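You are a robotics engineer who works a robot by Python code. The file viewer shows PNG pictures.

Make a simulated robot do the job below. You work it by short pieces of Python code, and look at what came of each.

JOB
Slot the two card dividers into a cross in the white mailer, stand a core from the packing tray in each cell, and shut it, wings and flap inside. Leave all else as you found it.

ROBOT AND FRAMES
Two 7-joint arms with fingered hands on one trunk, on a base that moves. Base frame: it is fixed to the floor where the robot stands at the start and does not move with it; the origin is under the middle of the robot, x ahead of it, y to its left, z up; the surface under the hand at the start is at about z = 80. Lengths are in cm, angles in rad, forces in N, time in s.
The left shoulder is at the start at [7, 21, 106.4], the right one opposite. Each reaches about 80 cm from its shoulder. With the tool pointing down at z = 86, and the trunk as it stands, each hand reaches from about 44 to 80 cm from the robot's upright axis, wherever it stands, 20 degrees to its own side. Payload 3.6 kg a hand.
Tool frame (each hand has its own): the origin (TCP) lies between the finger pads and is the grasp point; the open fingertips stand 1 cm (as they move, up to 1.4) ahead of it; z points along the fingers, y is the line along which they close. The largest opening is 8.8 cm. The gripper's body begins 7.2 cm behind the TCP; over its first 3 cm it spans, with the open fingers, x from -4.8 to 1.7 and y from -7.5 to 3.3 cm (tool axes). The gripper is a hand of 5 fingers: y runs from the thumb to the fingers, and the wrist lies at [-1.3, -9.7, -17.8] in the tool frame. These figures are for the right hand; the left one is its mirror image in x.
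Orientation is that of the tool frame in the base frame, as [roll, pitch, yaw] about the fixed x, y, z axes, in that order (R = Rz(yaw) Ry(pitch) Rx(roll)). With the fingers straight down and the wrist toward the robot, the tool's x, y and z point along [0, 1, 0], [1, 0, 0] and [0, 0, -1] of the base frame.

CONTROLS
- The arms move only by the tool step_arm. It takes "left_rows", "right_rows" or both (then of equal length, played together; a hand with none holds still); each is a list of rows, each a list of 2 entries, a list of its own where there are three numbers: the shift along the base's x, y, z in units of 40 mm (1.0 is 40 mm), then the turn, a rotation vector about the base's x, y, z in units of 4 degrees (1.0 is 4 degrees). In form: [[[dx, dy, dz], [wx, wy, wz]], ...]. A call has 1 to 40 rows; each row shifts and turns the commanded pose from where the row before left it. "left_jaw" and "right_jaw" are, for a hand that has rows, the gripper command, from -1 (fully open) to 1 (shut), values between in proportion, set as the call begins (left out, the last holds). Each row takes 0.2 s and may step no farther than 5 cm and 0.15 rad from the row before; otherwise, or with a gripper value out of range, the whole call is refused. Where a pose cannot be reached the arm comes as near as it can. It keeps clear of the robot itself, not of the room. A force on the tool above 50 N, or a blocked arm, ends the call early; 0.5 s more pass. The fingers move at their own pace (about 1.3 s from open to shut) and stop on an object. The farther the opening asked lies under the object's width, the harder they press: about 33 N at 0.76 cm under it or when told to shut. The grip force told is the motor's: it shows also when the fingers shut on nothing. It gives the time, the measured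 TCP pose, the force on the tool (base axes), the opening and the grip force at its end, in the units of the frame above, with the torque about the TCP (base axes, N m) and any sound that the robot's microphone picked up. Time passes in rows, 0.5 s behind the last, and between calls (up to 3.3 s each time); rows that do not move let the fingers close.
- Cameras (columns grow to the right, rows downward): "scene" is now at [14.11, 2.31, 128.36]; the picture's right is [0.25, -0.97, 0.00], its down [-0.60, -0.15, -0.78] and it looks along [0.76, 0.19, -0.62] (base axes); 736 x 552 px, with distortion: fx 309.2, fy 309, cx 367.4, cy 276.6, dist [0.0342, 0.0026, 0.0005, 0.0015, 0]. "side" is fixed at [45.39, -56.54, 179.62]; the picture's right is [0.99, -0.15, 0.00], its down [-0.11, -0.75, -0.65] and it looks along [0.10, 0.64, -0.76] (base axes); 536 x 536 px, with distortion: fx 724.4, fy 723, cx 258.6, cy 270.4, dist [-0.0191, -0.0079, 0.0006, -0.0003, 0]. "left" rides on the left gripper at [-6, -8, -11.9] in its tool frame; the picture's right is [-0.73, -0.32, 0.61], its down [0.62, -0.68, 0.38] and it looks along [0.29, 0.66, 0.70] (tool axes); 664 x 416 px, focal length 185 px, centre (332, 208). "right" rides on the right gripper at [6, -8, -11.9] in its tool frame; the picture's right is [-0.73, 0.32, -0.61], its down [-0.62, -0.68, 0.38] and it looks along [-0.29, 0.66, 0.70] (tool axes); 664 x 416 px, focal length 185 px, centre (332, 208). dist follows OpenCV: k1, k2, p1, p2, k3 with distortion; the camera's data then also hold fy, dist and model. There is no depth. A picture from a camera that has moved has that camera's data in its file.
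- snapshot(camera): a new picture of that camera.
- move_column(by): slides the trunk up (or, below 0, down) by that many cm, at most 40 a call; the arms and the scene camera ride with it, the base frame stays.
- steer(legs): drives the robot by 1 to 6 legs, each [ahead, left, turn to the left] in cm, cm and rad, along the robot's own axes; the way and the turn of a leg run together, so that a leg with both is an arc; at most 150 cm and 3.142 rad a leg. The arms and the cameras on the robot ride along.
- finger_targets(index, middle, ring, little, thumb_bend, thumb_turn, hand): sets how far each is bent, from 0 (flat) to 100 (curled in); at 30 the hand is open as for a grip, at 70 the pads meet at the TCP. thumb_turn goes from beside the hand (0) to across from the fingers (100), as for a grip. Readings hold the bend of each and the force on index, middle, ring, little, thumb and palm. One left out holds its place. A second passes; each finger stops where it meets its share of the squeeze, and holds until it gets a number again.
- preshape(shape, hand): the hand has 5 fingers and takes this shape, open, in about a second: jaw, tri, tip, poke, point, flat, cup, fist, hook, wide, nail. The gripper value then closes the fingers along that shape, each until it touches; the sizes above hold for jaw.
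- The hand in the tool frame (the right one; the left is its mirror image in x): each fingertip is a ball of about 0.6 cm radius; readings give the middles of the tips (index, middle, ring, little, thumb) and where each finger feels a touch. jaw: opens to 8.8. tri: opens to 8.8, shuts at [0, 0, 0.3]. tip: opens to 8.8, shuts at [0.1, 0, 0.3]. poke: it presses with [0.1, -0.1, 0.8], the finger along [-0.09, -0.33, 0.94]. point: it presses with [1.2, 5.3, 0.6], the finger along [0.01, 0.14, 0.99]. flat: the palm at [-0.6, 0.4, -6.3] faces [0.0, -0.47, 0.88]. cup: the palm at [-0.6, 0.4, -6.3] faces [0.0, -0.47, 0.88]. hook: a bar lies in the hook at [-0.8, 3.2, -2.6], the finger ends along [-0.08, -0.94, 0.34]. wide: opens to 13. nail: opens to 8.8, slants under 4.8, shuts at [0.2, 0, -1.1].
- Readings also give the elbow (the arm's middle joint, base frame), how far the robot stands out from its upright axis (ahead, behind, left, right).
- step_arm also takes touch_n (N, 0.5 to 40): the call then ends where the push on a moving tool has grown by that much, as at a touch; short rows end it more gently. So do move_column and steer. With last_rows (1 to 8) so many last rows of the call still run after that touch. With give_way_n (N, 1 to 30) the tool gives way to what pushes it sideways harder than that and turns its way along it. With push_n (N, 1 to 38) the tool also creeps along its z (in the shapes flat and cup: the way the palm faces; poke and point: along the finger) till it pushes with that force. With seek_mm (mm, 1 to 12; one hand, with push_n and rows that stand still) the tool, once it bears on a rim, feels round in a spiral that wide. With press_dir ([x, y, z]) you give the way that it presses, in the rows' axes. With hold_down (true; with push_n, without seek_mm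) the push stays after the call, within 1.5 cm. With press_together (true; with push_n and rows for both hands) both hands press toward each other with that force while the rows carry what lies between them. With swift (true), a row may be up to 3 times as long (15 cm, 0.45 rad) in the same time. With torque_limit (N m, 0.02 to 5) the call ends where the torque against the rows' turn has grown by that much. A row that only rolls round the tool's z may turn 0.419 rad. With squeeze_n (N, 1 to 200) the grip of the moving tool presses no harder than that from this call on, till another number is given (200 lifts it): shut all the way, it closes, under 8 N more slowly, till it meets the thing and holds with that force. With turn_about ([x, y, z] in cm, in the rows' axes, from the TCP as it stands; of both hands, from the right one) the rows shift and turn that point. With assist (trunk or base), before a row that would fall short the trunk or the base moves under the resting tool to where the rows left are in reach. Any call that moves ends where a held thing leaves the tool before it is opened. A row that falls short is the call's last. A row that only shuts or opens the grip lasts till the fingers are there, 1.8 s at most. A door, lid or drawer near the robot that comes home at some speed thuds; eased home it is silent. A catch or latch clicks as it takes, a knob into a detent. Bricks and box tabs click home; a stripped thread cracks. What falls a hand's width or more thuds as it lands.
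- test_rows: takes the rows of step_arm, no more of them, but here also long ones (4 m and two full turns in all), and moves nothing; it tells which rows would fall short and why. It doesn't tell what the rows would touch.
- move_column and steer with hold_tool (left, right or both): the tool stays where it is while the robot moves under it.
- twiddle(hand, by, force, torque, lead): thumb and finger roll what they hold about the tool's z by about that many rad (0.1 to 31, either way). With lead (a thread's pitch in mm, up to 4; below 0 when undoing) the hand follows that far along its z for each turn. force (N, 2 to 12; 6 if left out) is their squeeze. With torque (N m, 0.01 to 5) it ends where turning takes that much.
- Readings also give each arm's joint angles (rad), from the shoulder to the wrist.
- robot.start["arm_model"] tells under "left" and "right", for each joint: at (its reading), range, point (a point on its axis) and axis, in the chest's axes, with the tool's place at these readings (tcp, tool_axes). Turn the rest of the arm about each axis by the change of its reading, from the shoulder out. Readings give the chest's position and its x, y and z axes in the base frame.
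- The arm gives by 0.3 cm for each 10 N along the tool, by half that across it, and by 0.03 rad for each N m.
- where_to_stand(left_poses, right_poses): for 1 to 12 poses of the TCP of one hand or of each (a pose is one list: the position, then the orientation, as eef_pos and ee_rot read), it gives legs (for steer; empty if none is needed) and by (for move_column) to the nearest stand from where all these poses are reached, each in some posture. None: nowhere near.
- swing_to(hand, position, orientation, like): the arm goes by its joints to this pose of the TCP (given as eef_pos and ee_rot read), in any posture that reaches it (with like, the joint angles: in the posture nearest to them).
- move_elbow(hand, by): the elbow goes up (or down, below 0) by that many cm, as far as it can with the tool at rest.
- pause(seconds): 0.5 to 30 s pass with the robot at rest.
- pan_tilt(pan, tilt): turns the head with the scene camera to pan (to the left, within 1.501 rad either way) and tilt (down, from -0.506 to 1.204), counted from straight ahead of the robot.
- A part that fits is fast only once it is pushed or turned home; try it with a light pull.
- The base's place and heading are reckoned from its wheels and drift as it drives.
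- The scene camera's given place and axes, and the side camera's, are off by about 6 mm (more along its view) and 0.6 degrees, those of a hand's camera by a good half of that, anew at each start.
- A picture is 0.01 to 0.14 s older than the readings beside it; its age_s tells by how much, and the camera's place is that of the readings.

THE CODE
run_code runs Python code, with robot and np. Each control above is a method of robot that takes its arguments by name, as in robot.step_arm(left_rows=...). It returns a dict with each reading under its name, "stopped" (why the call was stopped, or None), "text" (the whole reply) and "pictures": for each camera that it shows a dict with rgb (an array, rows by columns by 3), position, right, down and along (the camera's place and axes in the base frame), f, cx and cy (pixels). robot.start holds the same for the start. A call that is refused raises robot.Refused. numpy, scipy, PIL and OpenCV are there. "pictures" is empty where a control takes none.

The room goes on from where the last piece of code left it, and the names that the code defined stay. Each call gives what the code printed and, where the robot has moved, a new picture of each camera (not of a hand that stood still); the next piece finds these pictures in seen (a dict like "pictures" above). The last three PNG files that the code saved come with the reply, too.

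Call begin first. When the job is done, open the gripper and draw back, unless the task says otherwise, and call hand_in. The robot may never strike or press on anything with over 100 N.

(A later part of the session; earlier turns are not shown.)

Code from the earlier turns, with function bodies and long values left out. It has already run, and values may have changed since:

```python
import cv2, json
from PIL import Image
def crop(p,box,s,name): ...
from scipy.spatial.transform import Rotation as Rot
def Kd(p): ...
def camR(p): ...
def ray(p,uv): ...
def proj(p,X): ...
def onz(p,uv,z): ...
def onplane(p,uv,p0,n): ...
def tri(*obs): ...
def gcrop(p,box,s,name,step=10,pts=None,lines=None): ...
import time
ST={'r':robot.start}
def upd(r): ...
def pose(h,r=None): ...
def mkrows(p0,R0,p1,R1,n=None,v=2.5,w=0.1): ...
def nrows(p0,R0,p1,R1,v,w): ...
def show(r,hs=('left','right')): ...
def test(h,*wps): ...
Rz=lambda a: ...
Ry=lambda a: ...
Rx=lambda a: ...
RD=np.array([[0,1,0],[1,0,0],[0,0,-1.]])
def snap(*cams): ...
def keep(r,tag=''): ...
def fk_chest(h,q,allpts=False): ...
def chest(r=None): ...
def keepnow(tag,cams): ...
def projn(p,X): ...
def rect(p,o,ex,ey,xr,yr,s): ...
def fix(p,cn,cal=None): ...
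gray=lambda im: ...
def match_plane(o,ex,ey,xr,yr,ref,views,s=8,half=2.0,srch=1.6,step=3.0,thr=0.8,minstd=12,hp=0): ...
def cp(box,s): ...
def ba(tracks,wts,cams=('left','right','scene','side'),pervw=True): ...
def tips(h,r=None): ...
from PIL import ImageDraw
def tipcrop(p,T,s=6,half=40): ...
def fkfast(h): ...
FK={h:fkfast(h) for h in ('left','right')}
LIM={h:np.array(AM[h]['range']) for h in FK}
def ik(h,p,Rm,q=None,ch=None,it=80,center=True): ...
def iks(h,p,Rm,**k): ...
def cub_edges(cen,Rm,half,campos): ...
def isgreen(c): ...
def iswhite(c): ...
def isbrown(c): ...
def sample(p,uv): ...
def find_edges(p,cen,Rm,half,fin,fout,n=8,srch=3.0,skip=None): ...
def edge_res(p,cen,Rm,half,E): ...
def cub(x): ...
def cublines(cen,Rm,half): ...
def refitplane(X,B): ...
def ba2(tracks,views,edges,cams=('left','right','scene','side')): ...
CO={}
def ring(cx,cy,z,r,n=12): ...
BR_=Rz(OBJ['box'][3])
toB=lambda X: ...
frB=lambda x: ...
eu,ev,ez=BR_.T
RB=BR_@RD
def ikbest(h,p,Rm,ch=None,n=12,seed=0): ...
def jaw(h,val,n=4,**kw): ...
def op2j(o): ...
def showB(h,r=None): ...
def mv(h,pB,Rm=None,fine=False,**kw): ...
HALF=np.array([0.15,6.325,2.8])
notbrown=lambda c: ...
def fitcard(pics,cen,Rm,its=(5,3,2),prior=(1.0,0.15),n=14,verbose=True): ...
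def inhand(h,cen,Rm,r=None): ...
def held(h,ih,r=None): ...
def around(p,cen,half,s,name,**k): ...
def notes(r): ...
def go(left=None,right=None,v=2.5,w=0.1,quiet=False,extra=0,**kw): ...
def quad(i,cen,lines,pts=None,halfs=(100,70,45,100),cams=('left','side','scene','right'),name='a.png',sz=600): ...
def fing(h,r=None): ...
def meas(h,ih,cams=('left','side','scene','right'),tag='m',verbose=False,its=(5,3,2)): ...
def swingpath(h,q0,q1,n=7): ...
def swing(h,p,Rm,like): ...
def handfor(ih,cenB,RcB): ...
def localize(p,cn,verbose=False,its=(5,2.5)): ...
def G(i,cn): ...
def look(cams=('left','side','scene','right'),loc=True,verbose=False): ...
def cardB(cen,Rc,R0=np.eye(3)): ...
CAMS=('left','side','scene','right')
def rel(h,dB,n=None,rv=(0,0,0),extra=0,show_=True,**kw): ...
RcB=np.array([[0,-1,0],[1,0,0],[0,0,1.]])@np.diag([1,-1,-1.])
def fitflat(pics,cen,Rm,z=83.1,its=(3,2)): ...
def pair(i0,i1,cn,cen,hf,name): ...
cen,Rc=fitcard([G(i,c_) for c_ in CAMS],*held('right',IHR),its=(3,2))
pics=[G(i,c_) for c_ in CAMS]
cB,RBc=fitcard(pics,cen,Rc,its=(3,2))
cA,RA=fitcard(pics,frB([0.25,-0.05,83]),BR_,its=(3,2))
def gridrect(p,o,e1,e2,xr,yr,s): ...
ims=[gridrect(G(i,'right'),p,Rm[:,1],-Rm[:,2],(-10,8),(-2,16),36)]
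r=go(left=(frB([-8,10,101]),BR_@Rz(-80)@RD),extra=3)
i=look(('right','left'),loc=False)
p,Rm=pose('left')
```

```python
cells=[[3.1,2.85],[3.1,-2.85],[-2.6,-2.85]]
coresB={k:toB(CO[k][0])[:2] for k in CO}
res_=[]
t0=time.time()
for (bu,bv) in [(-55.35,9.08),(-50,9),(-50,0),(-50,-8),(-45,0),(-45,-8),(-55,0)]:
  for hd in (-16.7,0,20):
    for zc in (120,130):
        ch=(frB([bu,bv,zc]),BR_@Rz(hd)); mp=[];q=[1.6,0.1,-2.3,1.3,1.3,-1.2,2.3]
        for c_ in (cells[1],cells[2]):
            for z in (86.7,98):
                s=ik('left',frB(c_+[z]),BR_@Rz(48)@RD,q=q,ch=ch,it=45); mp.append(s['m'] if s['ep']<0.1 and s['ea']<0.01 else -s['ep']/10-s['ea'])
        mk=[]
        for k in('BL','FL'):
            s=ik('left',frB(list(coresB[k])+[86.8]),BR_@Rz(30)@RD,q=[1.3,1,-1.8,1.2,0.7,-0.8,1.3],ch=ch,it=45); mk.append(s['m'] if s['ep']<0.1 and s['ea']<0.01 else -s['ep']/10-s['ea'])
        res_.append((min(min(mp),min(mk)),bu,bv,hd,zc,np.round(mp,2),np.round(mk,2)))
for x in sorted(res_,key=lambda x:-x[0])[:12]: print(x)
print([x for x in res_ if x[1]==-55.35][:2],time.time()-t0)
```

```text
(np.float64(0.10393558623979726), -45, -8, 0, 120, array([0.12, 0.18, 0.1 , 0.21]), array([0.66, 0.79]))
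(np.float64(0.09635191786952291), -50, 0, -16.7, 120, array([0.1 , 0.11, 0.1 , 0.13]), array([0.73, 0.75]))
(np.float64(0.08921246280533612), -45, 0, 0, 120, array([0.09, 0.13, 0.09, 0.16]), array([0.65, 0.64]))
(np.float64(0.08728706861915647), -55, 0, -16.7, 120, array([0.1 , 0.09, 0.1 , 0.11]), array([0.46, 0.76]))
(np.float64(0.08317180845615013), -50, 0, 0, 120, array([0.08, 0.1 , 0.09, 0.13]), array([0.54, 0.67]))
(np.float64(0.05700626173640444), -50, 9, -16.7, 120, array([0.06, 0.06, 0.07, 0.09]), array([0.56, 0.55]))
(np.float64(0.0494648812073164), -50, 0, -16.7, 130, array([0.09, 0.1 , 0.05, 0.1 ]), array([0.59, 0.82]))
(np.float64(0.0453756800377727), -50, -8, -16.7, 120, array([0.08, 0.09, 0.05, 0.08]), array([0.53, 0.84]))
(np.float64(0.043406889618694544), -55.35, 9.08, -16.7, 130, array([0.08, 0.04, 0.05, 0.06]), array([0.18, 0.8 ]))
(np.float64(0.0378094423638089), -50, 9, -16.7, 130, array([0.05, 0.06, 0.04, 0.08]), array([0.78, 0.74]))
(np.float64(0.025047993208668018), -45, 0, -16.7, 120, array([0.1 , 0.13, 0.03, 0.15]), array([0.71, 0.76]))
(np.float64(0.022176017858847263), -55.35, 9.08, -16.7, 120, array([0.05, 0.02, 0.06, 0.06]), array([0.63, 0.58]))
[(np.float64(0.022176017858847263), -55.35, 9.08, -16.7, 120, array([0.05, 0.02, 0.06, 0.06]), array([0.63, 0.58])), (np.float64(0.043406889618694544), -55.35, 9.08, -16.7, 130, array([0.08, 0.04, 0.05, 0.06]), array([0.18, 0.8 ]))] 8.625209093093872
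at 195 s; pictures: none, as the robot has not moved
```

```python
from scipy.optimize import minimize
def maxmargin(h,p,Rm,q,ch):
    s=ik(h,p,Rm,q=q,ch=ch,it=30); c0,Rc_=ch; pc=Rc_.T@(np.array(p)-c0); Rl=Rc_.T@Rm; lo,hi=LIM[h].T
    def eq(x):
        pp,RR,_,_=FK[h](x[:7]); return np.concatenate([(pp-pc)/30,cv2.Rodrigues(RR@Rl.T)[0][:,0]])
    def jeq(x):
        pp,RR,pts,ax=FK[h](x[:7]); return np.hstack([np.vstack([np.cross(ax,pp-pts).T/30,ax.T]),np.zeros((6,1))])
    A=np.vstack([np.hstack([np.eye(7),-np.ones((7,1))]),np.hstack([-np.eye(7),-np.ones((7,1))])]); b_=np.concatenate([-lo,hi])
    o_=minimize(lambda x:-x[7],np.append(s['q'],0),jac=lambda x:-np.eye(8)[7],constraints=[dict(type='eq',fun=eq,jac=jeq),dict(type='ineq',fun=lambda x:A@x+b_,jac=lambda x:A)],method='SLSQP',options=dict(maxiter=40))
    return (o_.x[7] if np.abs(eq(o_.x)).max()<2e-3 else -1),o_.x[:7]
res_=[];t0=time.time()
for (bu,bv) in [(-55.35,9.08),(-50,0),(-50,-8),(-50,-14),(-44,0),(-44,-8),(-44,-16)]:
  for hd in (-16.7,0,15):
    for zc in (118,128,138):
        ch=(frB([bu,bv,zc]),BR_@Rz(hd)); q=[1.6,0.1,-2.3,1.3,1.3,-1.2,2.3]
        mp=[maxmargin('left',frB(c_+[z]),BR_@Rz(45)@RD,q,ch)[0] for c_ in cells[:2] for z in (86.7,98)]
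        mk=[maxmargin('left',frB(list(coresB[k])+[86.8]),BR_@Rz(35)@RD,[1.3,1,-1.8,1.2,0.7,-0.8,1.3],ch)[0] for k in('BL','FL')]
        res_.append((round(min(min(mp),min(mk)),2),bu,bv,hd,zc,np.round(mp,2),np.round(mk,2)))
for x in sorted(res_,key=lambda x:-x[0])[:12]: print(x)
for x in [x for x in res_ if x[1]==-55.35][:3]: print(x)
print(time.time()-t0)
```

```text
(np.float64(0.17), -50, 0, 0, 118, array([0.19, 0.2 , 0.17, 0.18]), array([0.62, 0.63]))
(np.float64(0.16), -44, 0, 0, 118, array([0.18, 0.22, 0.16, 0.19]), array([0.62, 0.58]))
(np.float64(0.15), -44, 0, 0, 128, array([0.15, 0.18, 0.15, 0.17]), array([0.78, 0.75]))
(np.float64(0.15), -44, -8, 0, 118, array([0.15, 0.18, 0.17, 0.21]), array([0.72, 0.72]))
(np.float64(0.14), -44, -8, 0, 128, array([0.14, 0.15, 0.15, 0.18]), array([0.31, 0.9 ]))
(np.float64(0.13), -55.35, 9.08, -16.7, 128, array([0.19, 0.15, 0.17, 0.13]), array([0.45, 0.72]))
(np.float64(0.12), -50, 0, -16.7, 128, array([0.15, 0.12, 0.15, 0.14]), array([0.71, 0.87]))
(np.float64(0.11), -50, 0, -16.7, 118, array([0.12, 0.11, 0.14, 0.13]), array([0.67, 0.65]))
(np.float64(0.1), -55.35, 9.08, -16.7, 118, array([0.15, 0.12, 0.13, 0.1 ]), array([0.61, 0.54]))
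(np.float64(0.1), -44, 0, -16.7, 118, array([0.1 , 0.12, 0.13, 0.15]), array([0.61, 0.79]))
(np.float64(0.1), -44, 0, -16.7, 128, array([0.1 , 0.1 , 0.12, 0.13]), array([0.82, 0.85]))
(np.float64(0.1), -44, 0, -16.7, 138, array([0.15, 0.1 , 0.15, 0.12]), array([0.67, 1.01]))
(np.float64(0.1), -55.35, 9.08, -16.7, 118, array([0.15, 0.12, 0.13, 0.1 ]), array([0.61, 0.54]))
(np.float64(0.13), -55.35, 9.08, -16.7, 128, array([0.19, 0.15, 0.17, 0.13]), array([0.45, 0.72]))
(-1, -55.35, 9.08, -16.7, 138, array([ 0.29,  0.18, -1.  ,  0.16]), array([-1.  ,  0.63]))
21.01953935623169
at 195 s; pictures: none, as the robot has not moved
```

```python
r=go(left=(frB([-4,26,101]),BR_@Rz(-10)@RD),right=(frB([-6,-20,102]),BR_@Rx(20)@Rz(40)@RD))
r=upd(robot.move_column(by=5)); print(r['chest position'])
r=mv('left',[17,49,95],RB,extra=4); print(r['left_joint angles']); iT=look(('left','side','scene'),verbose=True)
r=mv('left',[8,52,95],BR_@Ry(-20)@RD,extra=4); print(r['left_joint angles']); iF=look(('left','side','scene'),verbose=True)
ims=[gridrect(G(k,'left'),frB([0,0,85.75]),-ev,eu,(-53,-34),(6,25),34) for k in(iT,iF)]
Image.fromarray(np.hstack(ims)).save('a.png')
```

```text
left B: [ -4.02  26.27 100.93] rot vs RB [-0.15  0.28 -9.79] F [0.87 0.47 1.1 ] open 4.84 grip 0.0 [0.0, 0.1, 0.0, 0.0, 0.1, 0.0] stopped: None
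right B: [ -6.06 -19.89 101.84] rot vs RB [19.17 -7.27 39.63] F [-0.26  1.23  0.2 ] open 1.87 grip 0.1 [0.1, 0.1, 0.0, 0.1, 0.0, 0.0] stopped: None
[0.19, 0.03, 125.46]
left B: [16.92 49.01 95.05] rot vs RB [ 0.    0.09 -0.16] F [0.31 0.23 0.05] open 4.84 grip 0.0 [0.0, 0.0, 0.0, 0.1, 0.0, 0.0] stopped: None
[1.517, 1.133, -2.011, 0.922, 1.836, -0.527, 0.042]
   loc side 37 [-0.   -0.01  0.  ] [ 0.01 -0.01  0.  ] med 0.08418828662797533
   loc scene 54 [0.01 0.   0.03] [-0.    0.    0.05] med 0.24291617454259665
left B: [ 7.96 51.94 95.12] rot vs RB [  0.21 -20.2    0.2 ] F [-0.26 -0.04  0.38] open 4.83 grip 0.1 [0.0, 0.0, 0.0, 0.0, 0.0, 0.0] stopped: None
[1.442, 1.597, -2.005, 1.553, 0.117, -0.209, 1.597]
   loc side 37 [-0.   -0.01 -0.  ] [ 0.01 -0.01  0.  ] med 0.08696573919707681
   loc scene 50 [0.02 0.01 0.03] [-0.01  0.02  0.03] med 0.3582014770977318
at 206 s; pictures: scene, right, left, side, a.png
```

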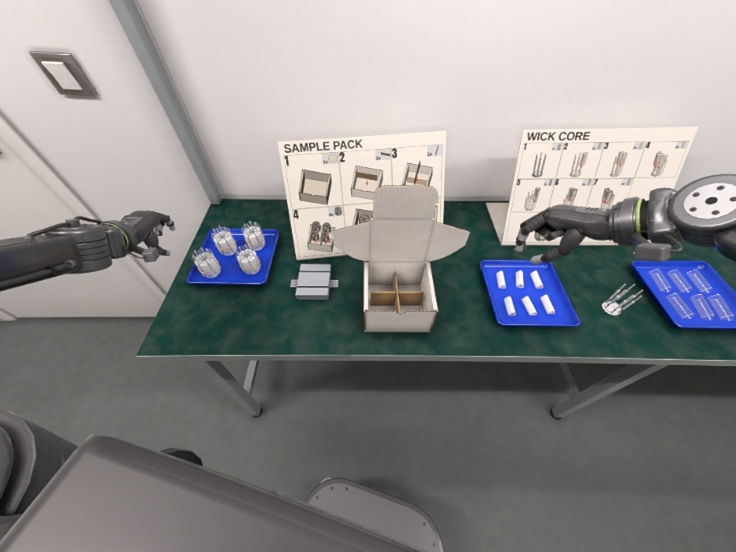

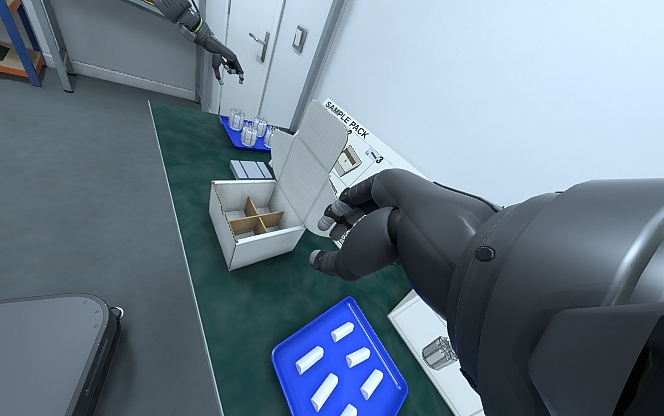

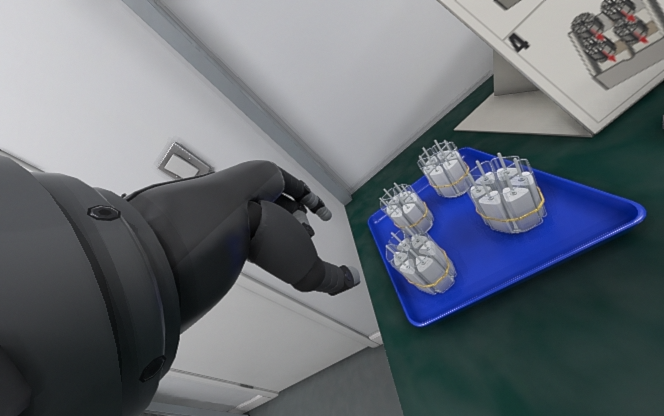

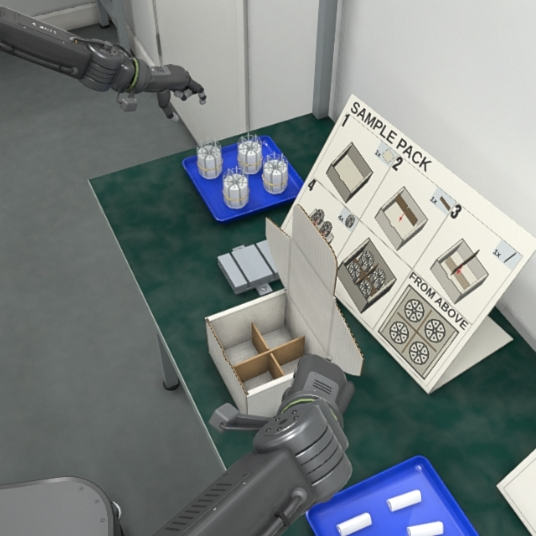

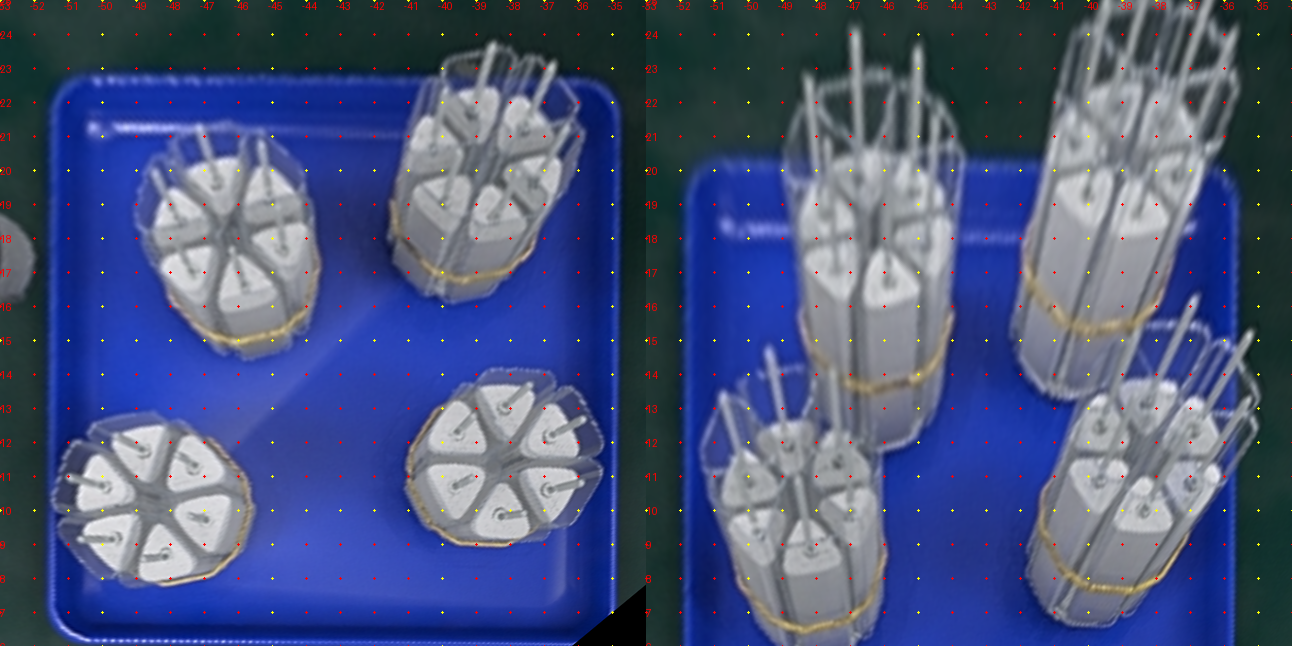

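```python
CORE={'FR':(11.5,38.26,-2.5),'FL':(10.3,48.46,12),'BR':(20.14,38.73,11),'BL':(18.2,46.2,15.5)}
r=upd(robot.preshape(shape='tri',hand='left'))
def corelines(c,zb,Rm=None,yaw=0):
    Rm=BR_@Rz(yaw) if Rm is None else Rm; o_=frB([c[0],c[1],zb]) if len(c)==2 else np.array(c); L_=[]
    for h_,rr in ((0,2.4),(6.7,2.4)):
        P=[o_+Rm@np.array([rr*np.cos(t),rr*np.sin(t),h_]) for t in np.linspace(0,2*np.pi,19)]; L_+=list(zip(P[:-1],P[1:]))
    for k in range(6):
        d=np.array([np.cos(k*np.pi/3),np.sin(k*np.pi/3),0])*1.55; L_.append((o_+Rm@(d+[0,0,5.4]),o_+Rm@(d+[0,0,8.2])))
    return L_
cu,cv_,ph=CORE['FR']; Rp=BR_@Rz(ph)@RD
r=mv('left',[cu,cv_,94],Rp,left_jaw=op2j(6.6))
r=mv('left',[cu,cv_,90.2],Rp,v=1,fine=True); print(r['left_joint angles'])
i=look(('left','side'),verbose=True)
quad(i,frB([cu,cv_,85]),corelines((cu,cv_),80.35,yaw=ph),pts=tips('left')[[0,1,4]],cams=('left','side'),halfs=(60,40),sz=660)
```

```text
left B: [11.67 38.32 93.99] rot vs RB [-0.11  0.21 -2.63] F [ 0.26  0.86 -0.2 ] open 6.64 grip 0.1 [0.0, 0.0, 0.0, 0.1, 0.0, 0.1] stopped: None
left B: [11.39 38.18 90.16] rot vs RB [ 0.46 -0.04 -2.17] F [0.   0.31 0.47] open 6.64 grip 0.0 [0.0, 0.0, 0.0, 0.0, 0.0, 0.0] stopped: None
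[1.421, 1.204, -1.941, 1.431, 1.002, -0.546, 0.909]
   loc side 37 [-0.   -0.01  0.  ] [ 0.01 -0.01  0.  ] med 0.09570803763729306
at 211 s; pictures: scene, left, side, a.png
```

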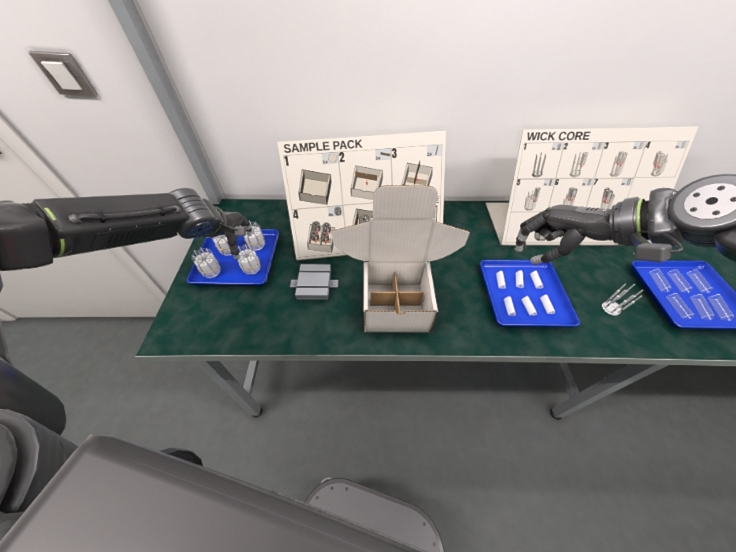

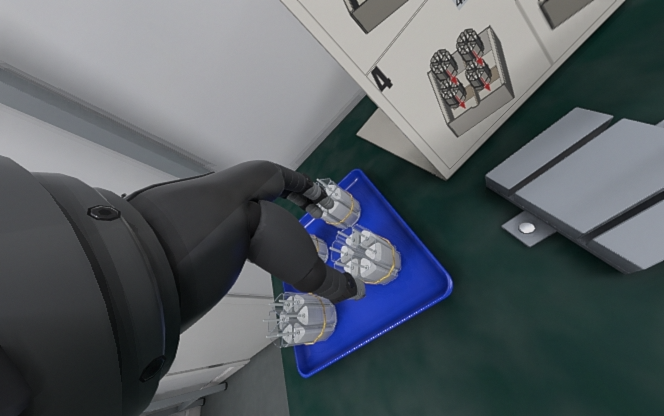

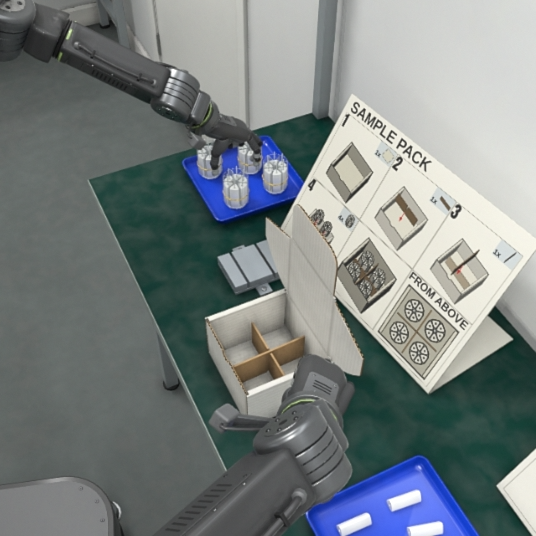

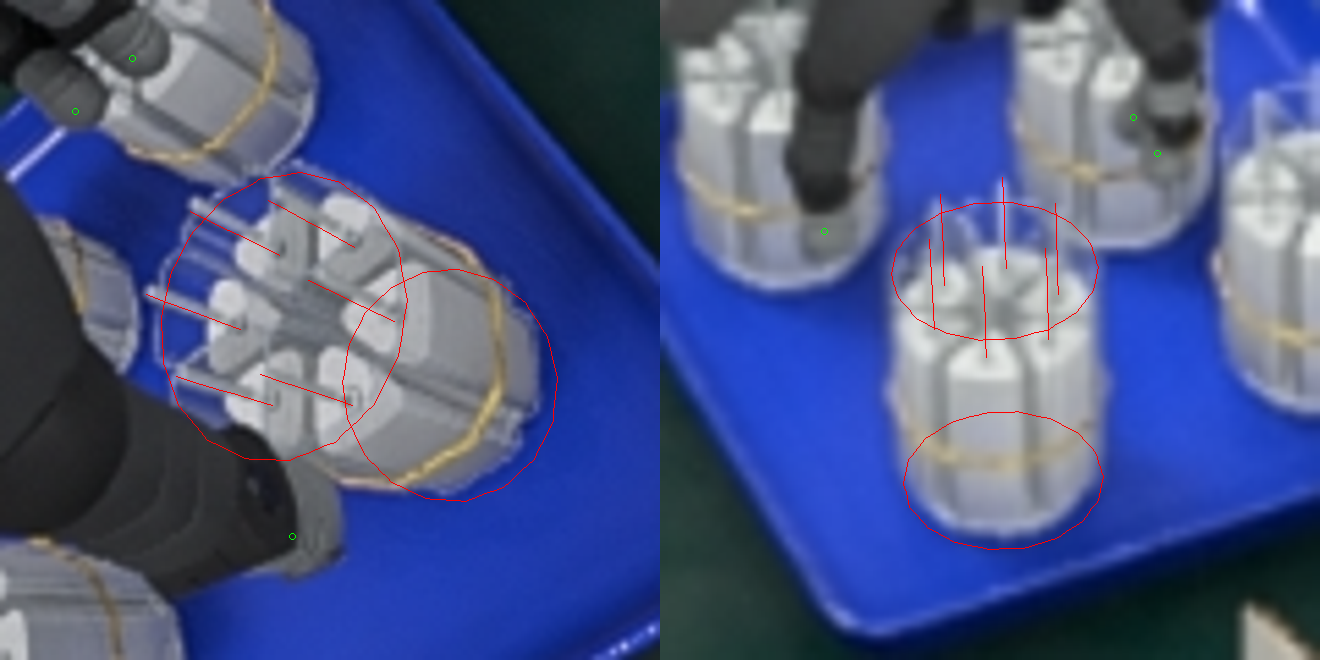

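```python
r=rel('left',np.array([cu,cv_,86.8])-toB(pose('left')[0]),n=8,touch_n=2,extra=1)
r=jaw('left',1,n=6,squeeze_n=12); fing('left'); print(r.get('left_touch'))
pg,Rg=pose('left'); IHC=(Rg.T@(frB([cu,cv_,80.35])-pg),Rg.T@BR_@Rz(ph))
r=rel('left',[0,0,2],n=4,extra=4); fing('left')
r=rel('left',[0,0,9],n=6,extra=3); fing('left')
i=look(('left','side'),loc=False)
o_,Rc=held('left',IHC)
quad(i,o_+[0,0,4],corelines(o_,0,Rc),cams=('left','side'),halfs=(70,45),sz=660)
```

```text
left B: [11.61 38.23 86.95] rot vs RB [ 0.46 -0.04 -2.17] F [0.81 0.28 0.4 ] open 6.64 grip 0.1 [0.1, 0.0, 0.0, 0.0, 0.1, 0.0] stopped: None
left open 3.90 grip 11.6 ff [6.1, 5.6, 0.0, 0.1, 12.1, 0.0] tips [[-0.83, 2.4, 0.24], [0.71, 2.5, 0.28], [0.02, -2.8, 0.27]] bend [54.0, 53.0, 100.0, 100.0, 51.0, 100.0] F [0.13 0.02 0.14]
[[-0.61, 2.07, 0.28], [0.66, 2.09, 0.26], None, None, [-0.06, -2.6, 0.28]]
left B: [11.74 38.28 88.89] rot vs RB [ 0.46 -0.04 -2.17] F [-0.26 -0.04 -0.05] open 3.90 grip 11.9 [6.0, 5.8, 0.0, 0.0, 12.2, 0.0] stopped: None
left open 3.90 grip 11.9 ff [6.0, 5.8, 0.0, 0.0, 12.2, 0.0] tips [[-0.83, 2.4, 0.24], [0.71, 2.5, 0.28], [0.02, -2.8, 0.27]] bend [54.0, 53.0, 100.0, 100.0, 51.0, 100.0] F [-0.26 -0.04 -0.05]
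left B: [11.52 38.4  97.92] rot vs RB [ 0.46 -0.04 -2.17] F [-0.24  0.27  0.12] open 3.90 grip 11.8 [5.9, 5.8, 0.1, 0.0, 11.9, 0.1] stopped: None
left open 3.90 grip 11.8 ff [5.9, 5.8, 0.1, 0.0, 11.9, 0.1] tips [[-0.83, 2.4, 0.24], [0.71, 2.5, 0.28], [0.02, -2.8, 0.27]] bend [54.0, 53.0, 100.0, 100.0, 51.0, 100.0] F [-0.24  0.27  0.12]
at 219 s; pictures: scene, left, side, a.png
```

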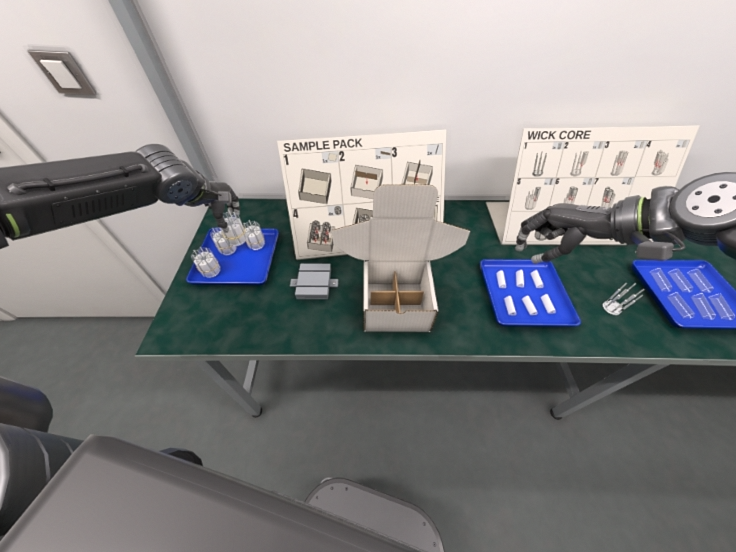

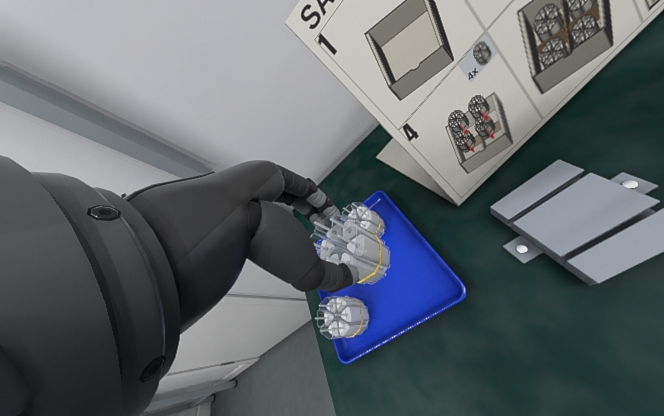

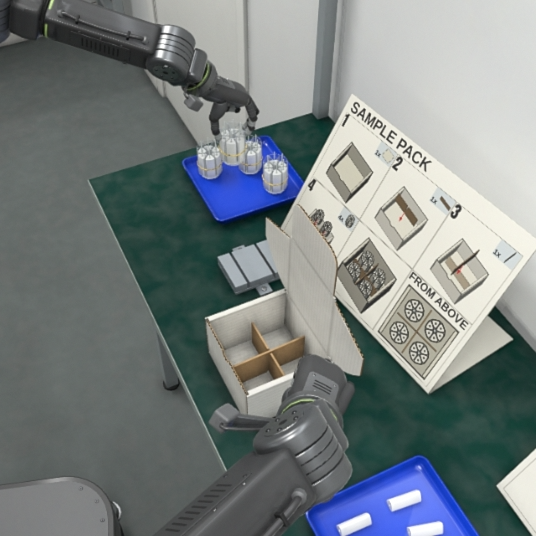

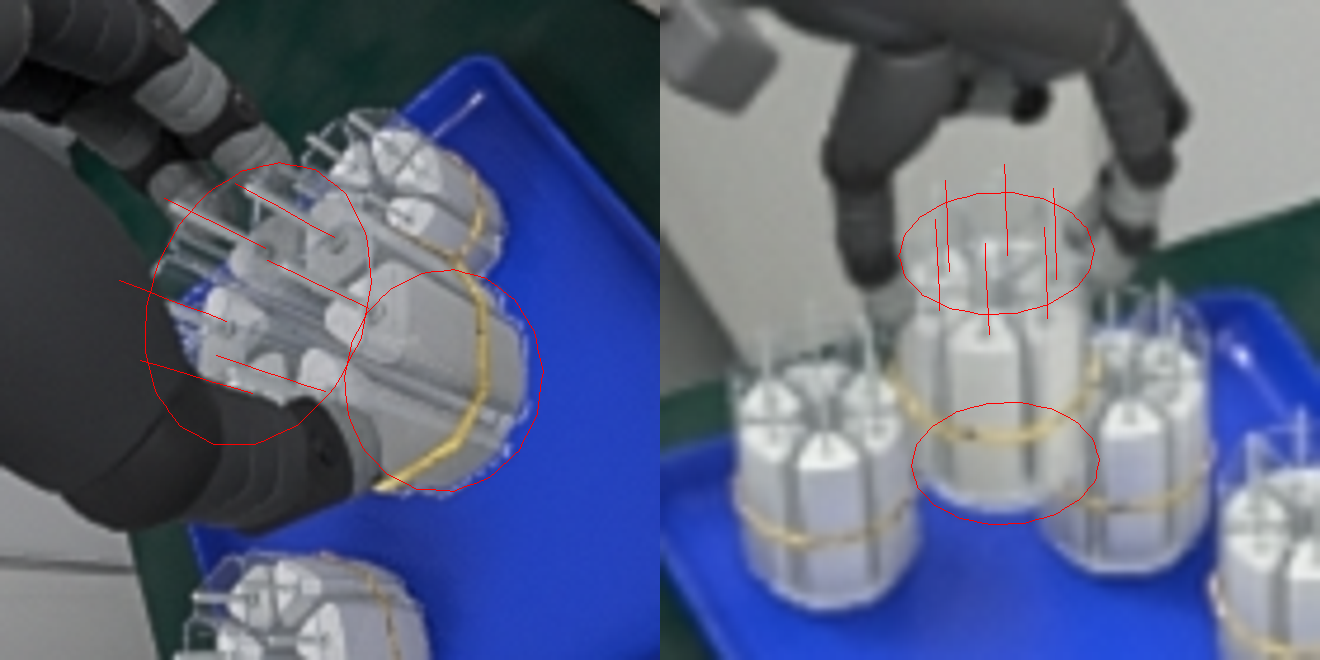

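```python
def core_ih():
    T=ST['r']['left_touch']; f=np.array([T[0],T[1]],float); th=np.array(T[4],float)
    yc=(f[:,1].mean()+0.09+th[1])/2; xc=(f[:,0].mean()+th[0])/2; return xc,yc
xc,yc=core_ih(); print(xc,yc,IHC[0]); IHC=(np.array([xc,yc,IHC[0][2]]),IHC[1])
def corepose(c,zb,yaw,tilt=(0,0)):
    Rm=BR_@Rot.from_rotvec(np.radians([tilt[0],tilt[1],0])).as_matrix()@Rz(yaw); Rt=Rm@IHC[1].T
    return frB([c[0],c[1],zb])-Rt@IHC[0],Rt
def coreB(): o_,Rc=held('left',IHC); print('   core base B',toB(o_),'axis',Rc[:,2]@BR_)
cell=(-2.6,-2.85); yaw=-38
test('left',corepose((-3,20),92,-20),corepose(cell,91,yaw),corepose(cell,80.2,yaw))
r=go(left=corepose((-3,20),92,-20),right=(frB([2,-30,100]),BR_@Rx(15)@Rz(70)@RD),v=2)
r=go(left=corepose(cell,91,yaw),v=2)
r=go(left=corepose(cell,86.8,yaw),v=0.8,touch_n=2,extra=3); coreB(); fing('left'); print(r['left_joint angles'])
i=look(verbose=True); o_,Rc=held('left',IHC)
CROSS=cublines(frB([0.28,0,83]),BR_,HALF)+cublines(frB([0.3,0,83]),BR_@Rz(91),HALF)
quad(i,o_+[0,0,2],corelines(o_,0,Rc),halfs=(110,70,45,60))
```

```text
-0.034999999999999996 -0.1625000000000001 [-0.04 -0.09  6.6 ]
every row is in reach
left fingertips at the last pose, as now bent (base frame): [[56.1, 2.0, 86.5], [56.8, 3.4, 86.5], [54.5, 5.7, 92.3], [54.9, 6.6, 92.7], [51.5, 4.7, 86.5]]
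left B: [-0.37 22.9  98.51] rot vs RB [  0.09  -0.16 -16.95] F [0.93 0.66 0.  ] open 3.89 grip 11.6 [5.9, 6.2, 0.0, 0.0, 12.2, 0.0] stopped: None
    ['right hand out of reach, approached as far as the arm can: row 10 (row 10: joint 6 at its end (1 is at the shoulder); short by 0.6 cm and 0.017 rad)']
  ! left off by 3.88 cm 0.048 rad [ 1.66  1.28 -1.98  2.14  0.8  -0.93  1.15]
right B: [  0.26 -27.96 101.4 ] rot vs RB [14.48 -8.85 63.29] F [-0.24  0.59  0.5 ] open 1.84 grip 0.1 [0.0, 0.0, 0.0, 0.1, 0.0, 0.0] stopped: None
    ['right hand out of reach, approached as far as the arm can: row 10 (row 10: joint 6 at its end (1 is at the shoulder); short by 0.6 cm and 0.017 rad)']
  ! right off by 3.03 cm 0.111 rad [ 1.49  0.41 -1.93  0.44  2.82 -1.39 -1.56]
left B: [-2.38 -3.1  97.57] rot vs RB [  0.65  -0.44 -37.52] F [-0.49  0.46  1.4 ] open 3.89 grip 11.8 [5.8, 6.1, 0.0, 0.0, 12.0, 0.1] stopped: None
left B: [-2.54 -2.75 93.4 ] rot vs RB [  0.42   0.33 -37.52] F [-0.26  0.11 -0.43] open 3.89 grip 11.5 [5.7, 6.2, 0.1, 0.0, 12.0, 0.0] stopped: None
   core base B [-2.71 -2.62 86.8 ] axis [ 0.01 -0.    1.  ]
left open 3.89 grip 11.5 ff [5.7, 6.2, 0.1, 0.0, 12.0, 0.0] tips [[-0.8, 2.34, 0.23], [0.71, 2.5, 0.28], [0.08, -2.88, 0.28]] bend [54.0, 53.0, 100.0, 100.0, 51.0, 100.0] F [-0.26  0.11 -0.43]
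[1.497, 0.51, -1.913, 1.768, 0.77, -0.915, 1.26]
   loc left 41 [-0.08  0.02 -0.02] [-0.04  0.05  0.05] med 0.06640375594214194
   loc side 60 [-0. -0. -0.] [ 0.   -0.01  0.  ] med 0.07395598258804278
   loc scene 53 [0.   0.   0.02] [-0.01 -0.01  0.07] med 0.342486797448905
   loc right 60 [ 0.03  0.07 -0.11] [-0.15 -0.    0.15] med 0.07829786199628798
at 229 s; pictures: scene, right, left, side, a.png
```

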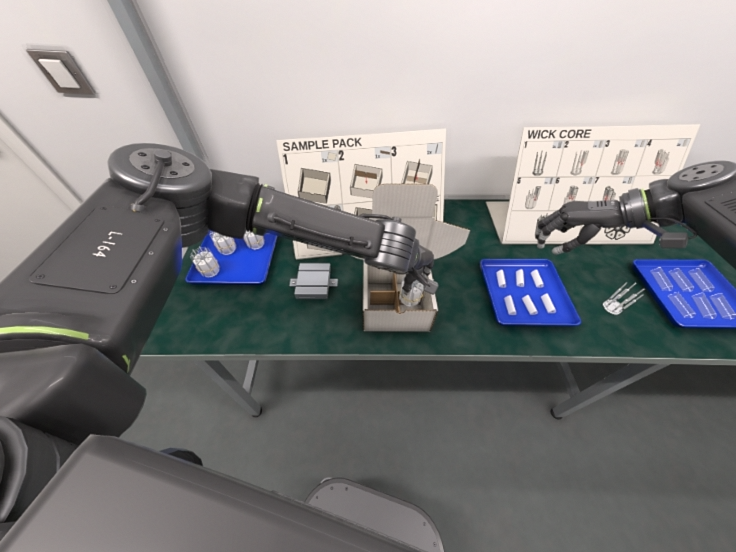

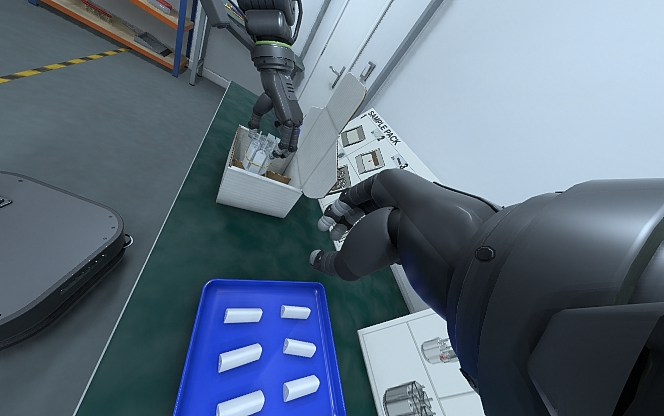

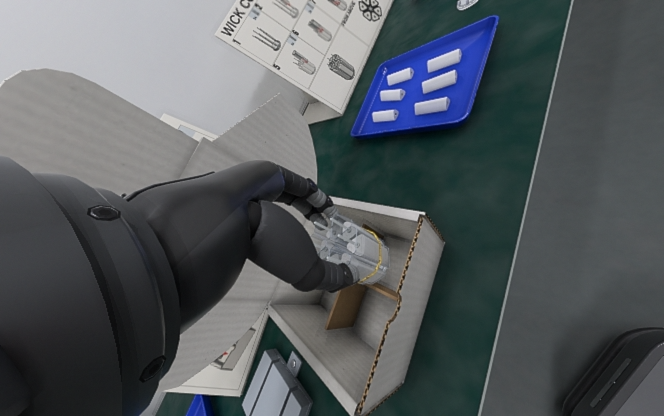

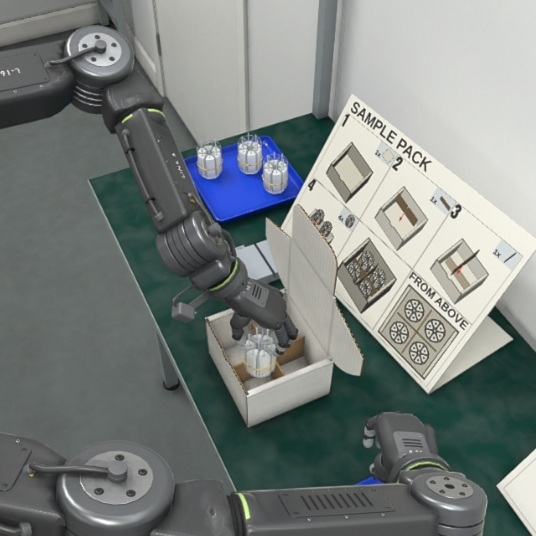

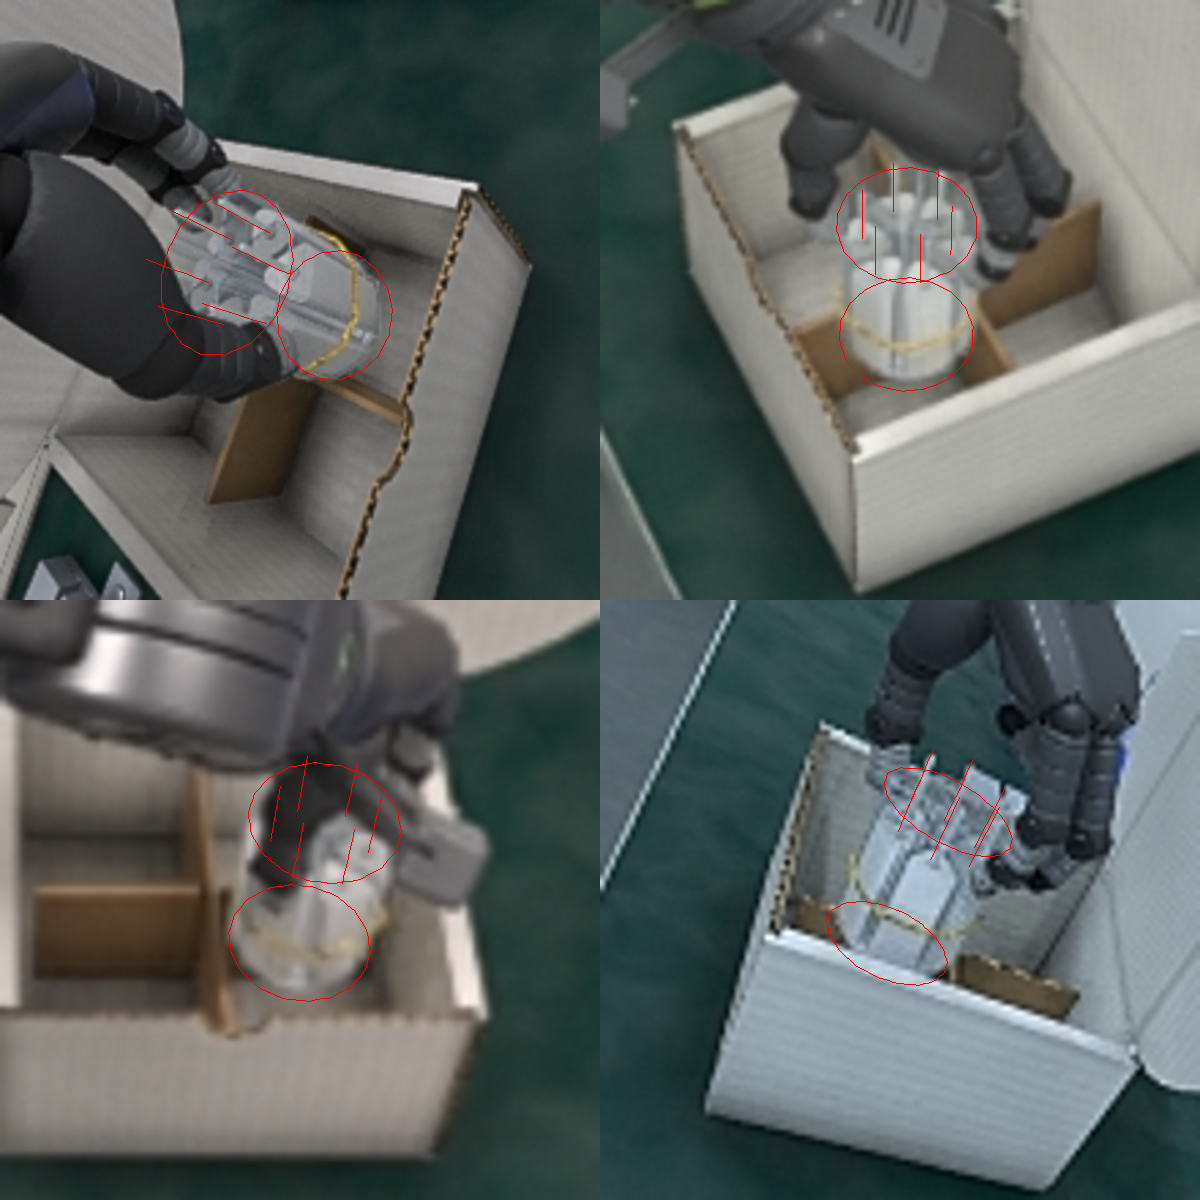

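```python
def trim(cell,dz=0,**k):
    o_,_=held('left',IHC); b_=toB(o_); return rel('left',[cell[0]-b_[0],cell[1]-b_[1],dz],show_=False,**k)
r=trim((-2.75,-2.95),-0.3,n=2,extra=2); coreB()
r=rel('left',[0,0,-5.0],n=12,touch_n=2,extra=2); coreB(); fing('left')
if not r['stopped']: r=rel('left',[0,0,-1.8],n=14,touch_n=2); coreB()
r=upd(robot.pause(seconds=0.6)); fing('left'); print(r.get('left_touch'))
i=look(); o_,Rc=held('left',IHC)
quad(i,o_+[0,0,6],corelines(o_,0,Rc)+CROSS,halfs=(110,70,45,60))
```

```text
core base B [-2.66 -3.21 86.51] axis [ 0.01 -0.    1.  ]
left B: [-2.61 -3.11 88.05] rot vs RB [  0.42   0.33 -37.52] F [-0.13  0.29 -0.42] open 3.89 grip 12.2 [5.8, 6.3, 0.0, 0.0, 12.0, 0.0] stopped: None
   core base B [-2.78 -2.99 81.45] axis [ 0.01 -0.    1.  ]
left open 3.89 grip 12.2 ff [5.8, 6.3, 0.0, 0.0, 12.0, 0.0] tips [[-0.8, 2.34, 0.23], [0.71, 2.5, 0.28], [0.08, -2.88, 0.28]] bend [54.0, 53.0, 100.0, 100.0, 51.0, 100.0] F [-0.13  0.29 -0.42]
left B: [-2.53 -3.05 86.78] rot vs RB [  0.38   0.22 -37.52] F [-0.28  0.81  0.2 ] open 3.92 grip 12.3 [5.9, 6.4, 0.0, 0.0, 12.3, 0.1] stopped: stopped in row 13 (left hand): the force on the tool changed by as much as was asked; the commanded pose now lies on the row's line, as far along as the tool got
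    ["stopped in row 13 (left hand): the force on the tool changed by as much as was asked; the commanded pose now lies on the row's line, as far along as the tool got"]
   core base B [-2.69 -2.93 80.18] axis [ 0.01 -0.    1.  ]
left open 3.89 grip 12.2 ff [5.8, 6.4, 0.0, 0.1, 12.3, 0.0] tips [[-0.8, 2.34, 0.23], [0.69, 2.46, 0.26], [0.12, -3.0, 0.36]] bend [54.0, 54.0, 100.0, 100.0, 51.0, 100.0] F [ 0.08  0.13 -0.25]
[[-0.54, 1.92, 0.34], [0.71, 2.08, 0.33], None, None, [-0.05, -2.61, 0.3]]
at 236 s; pictures: scene, left, side, a.png
```

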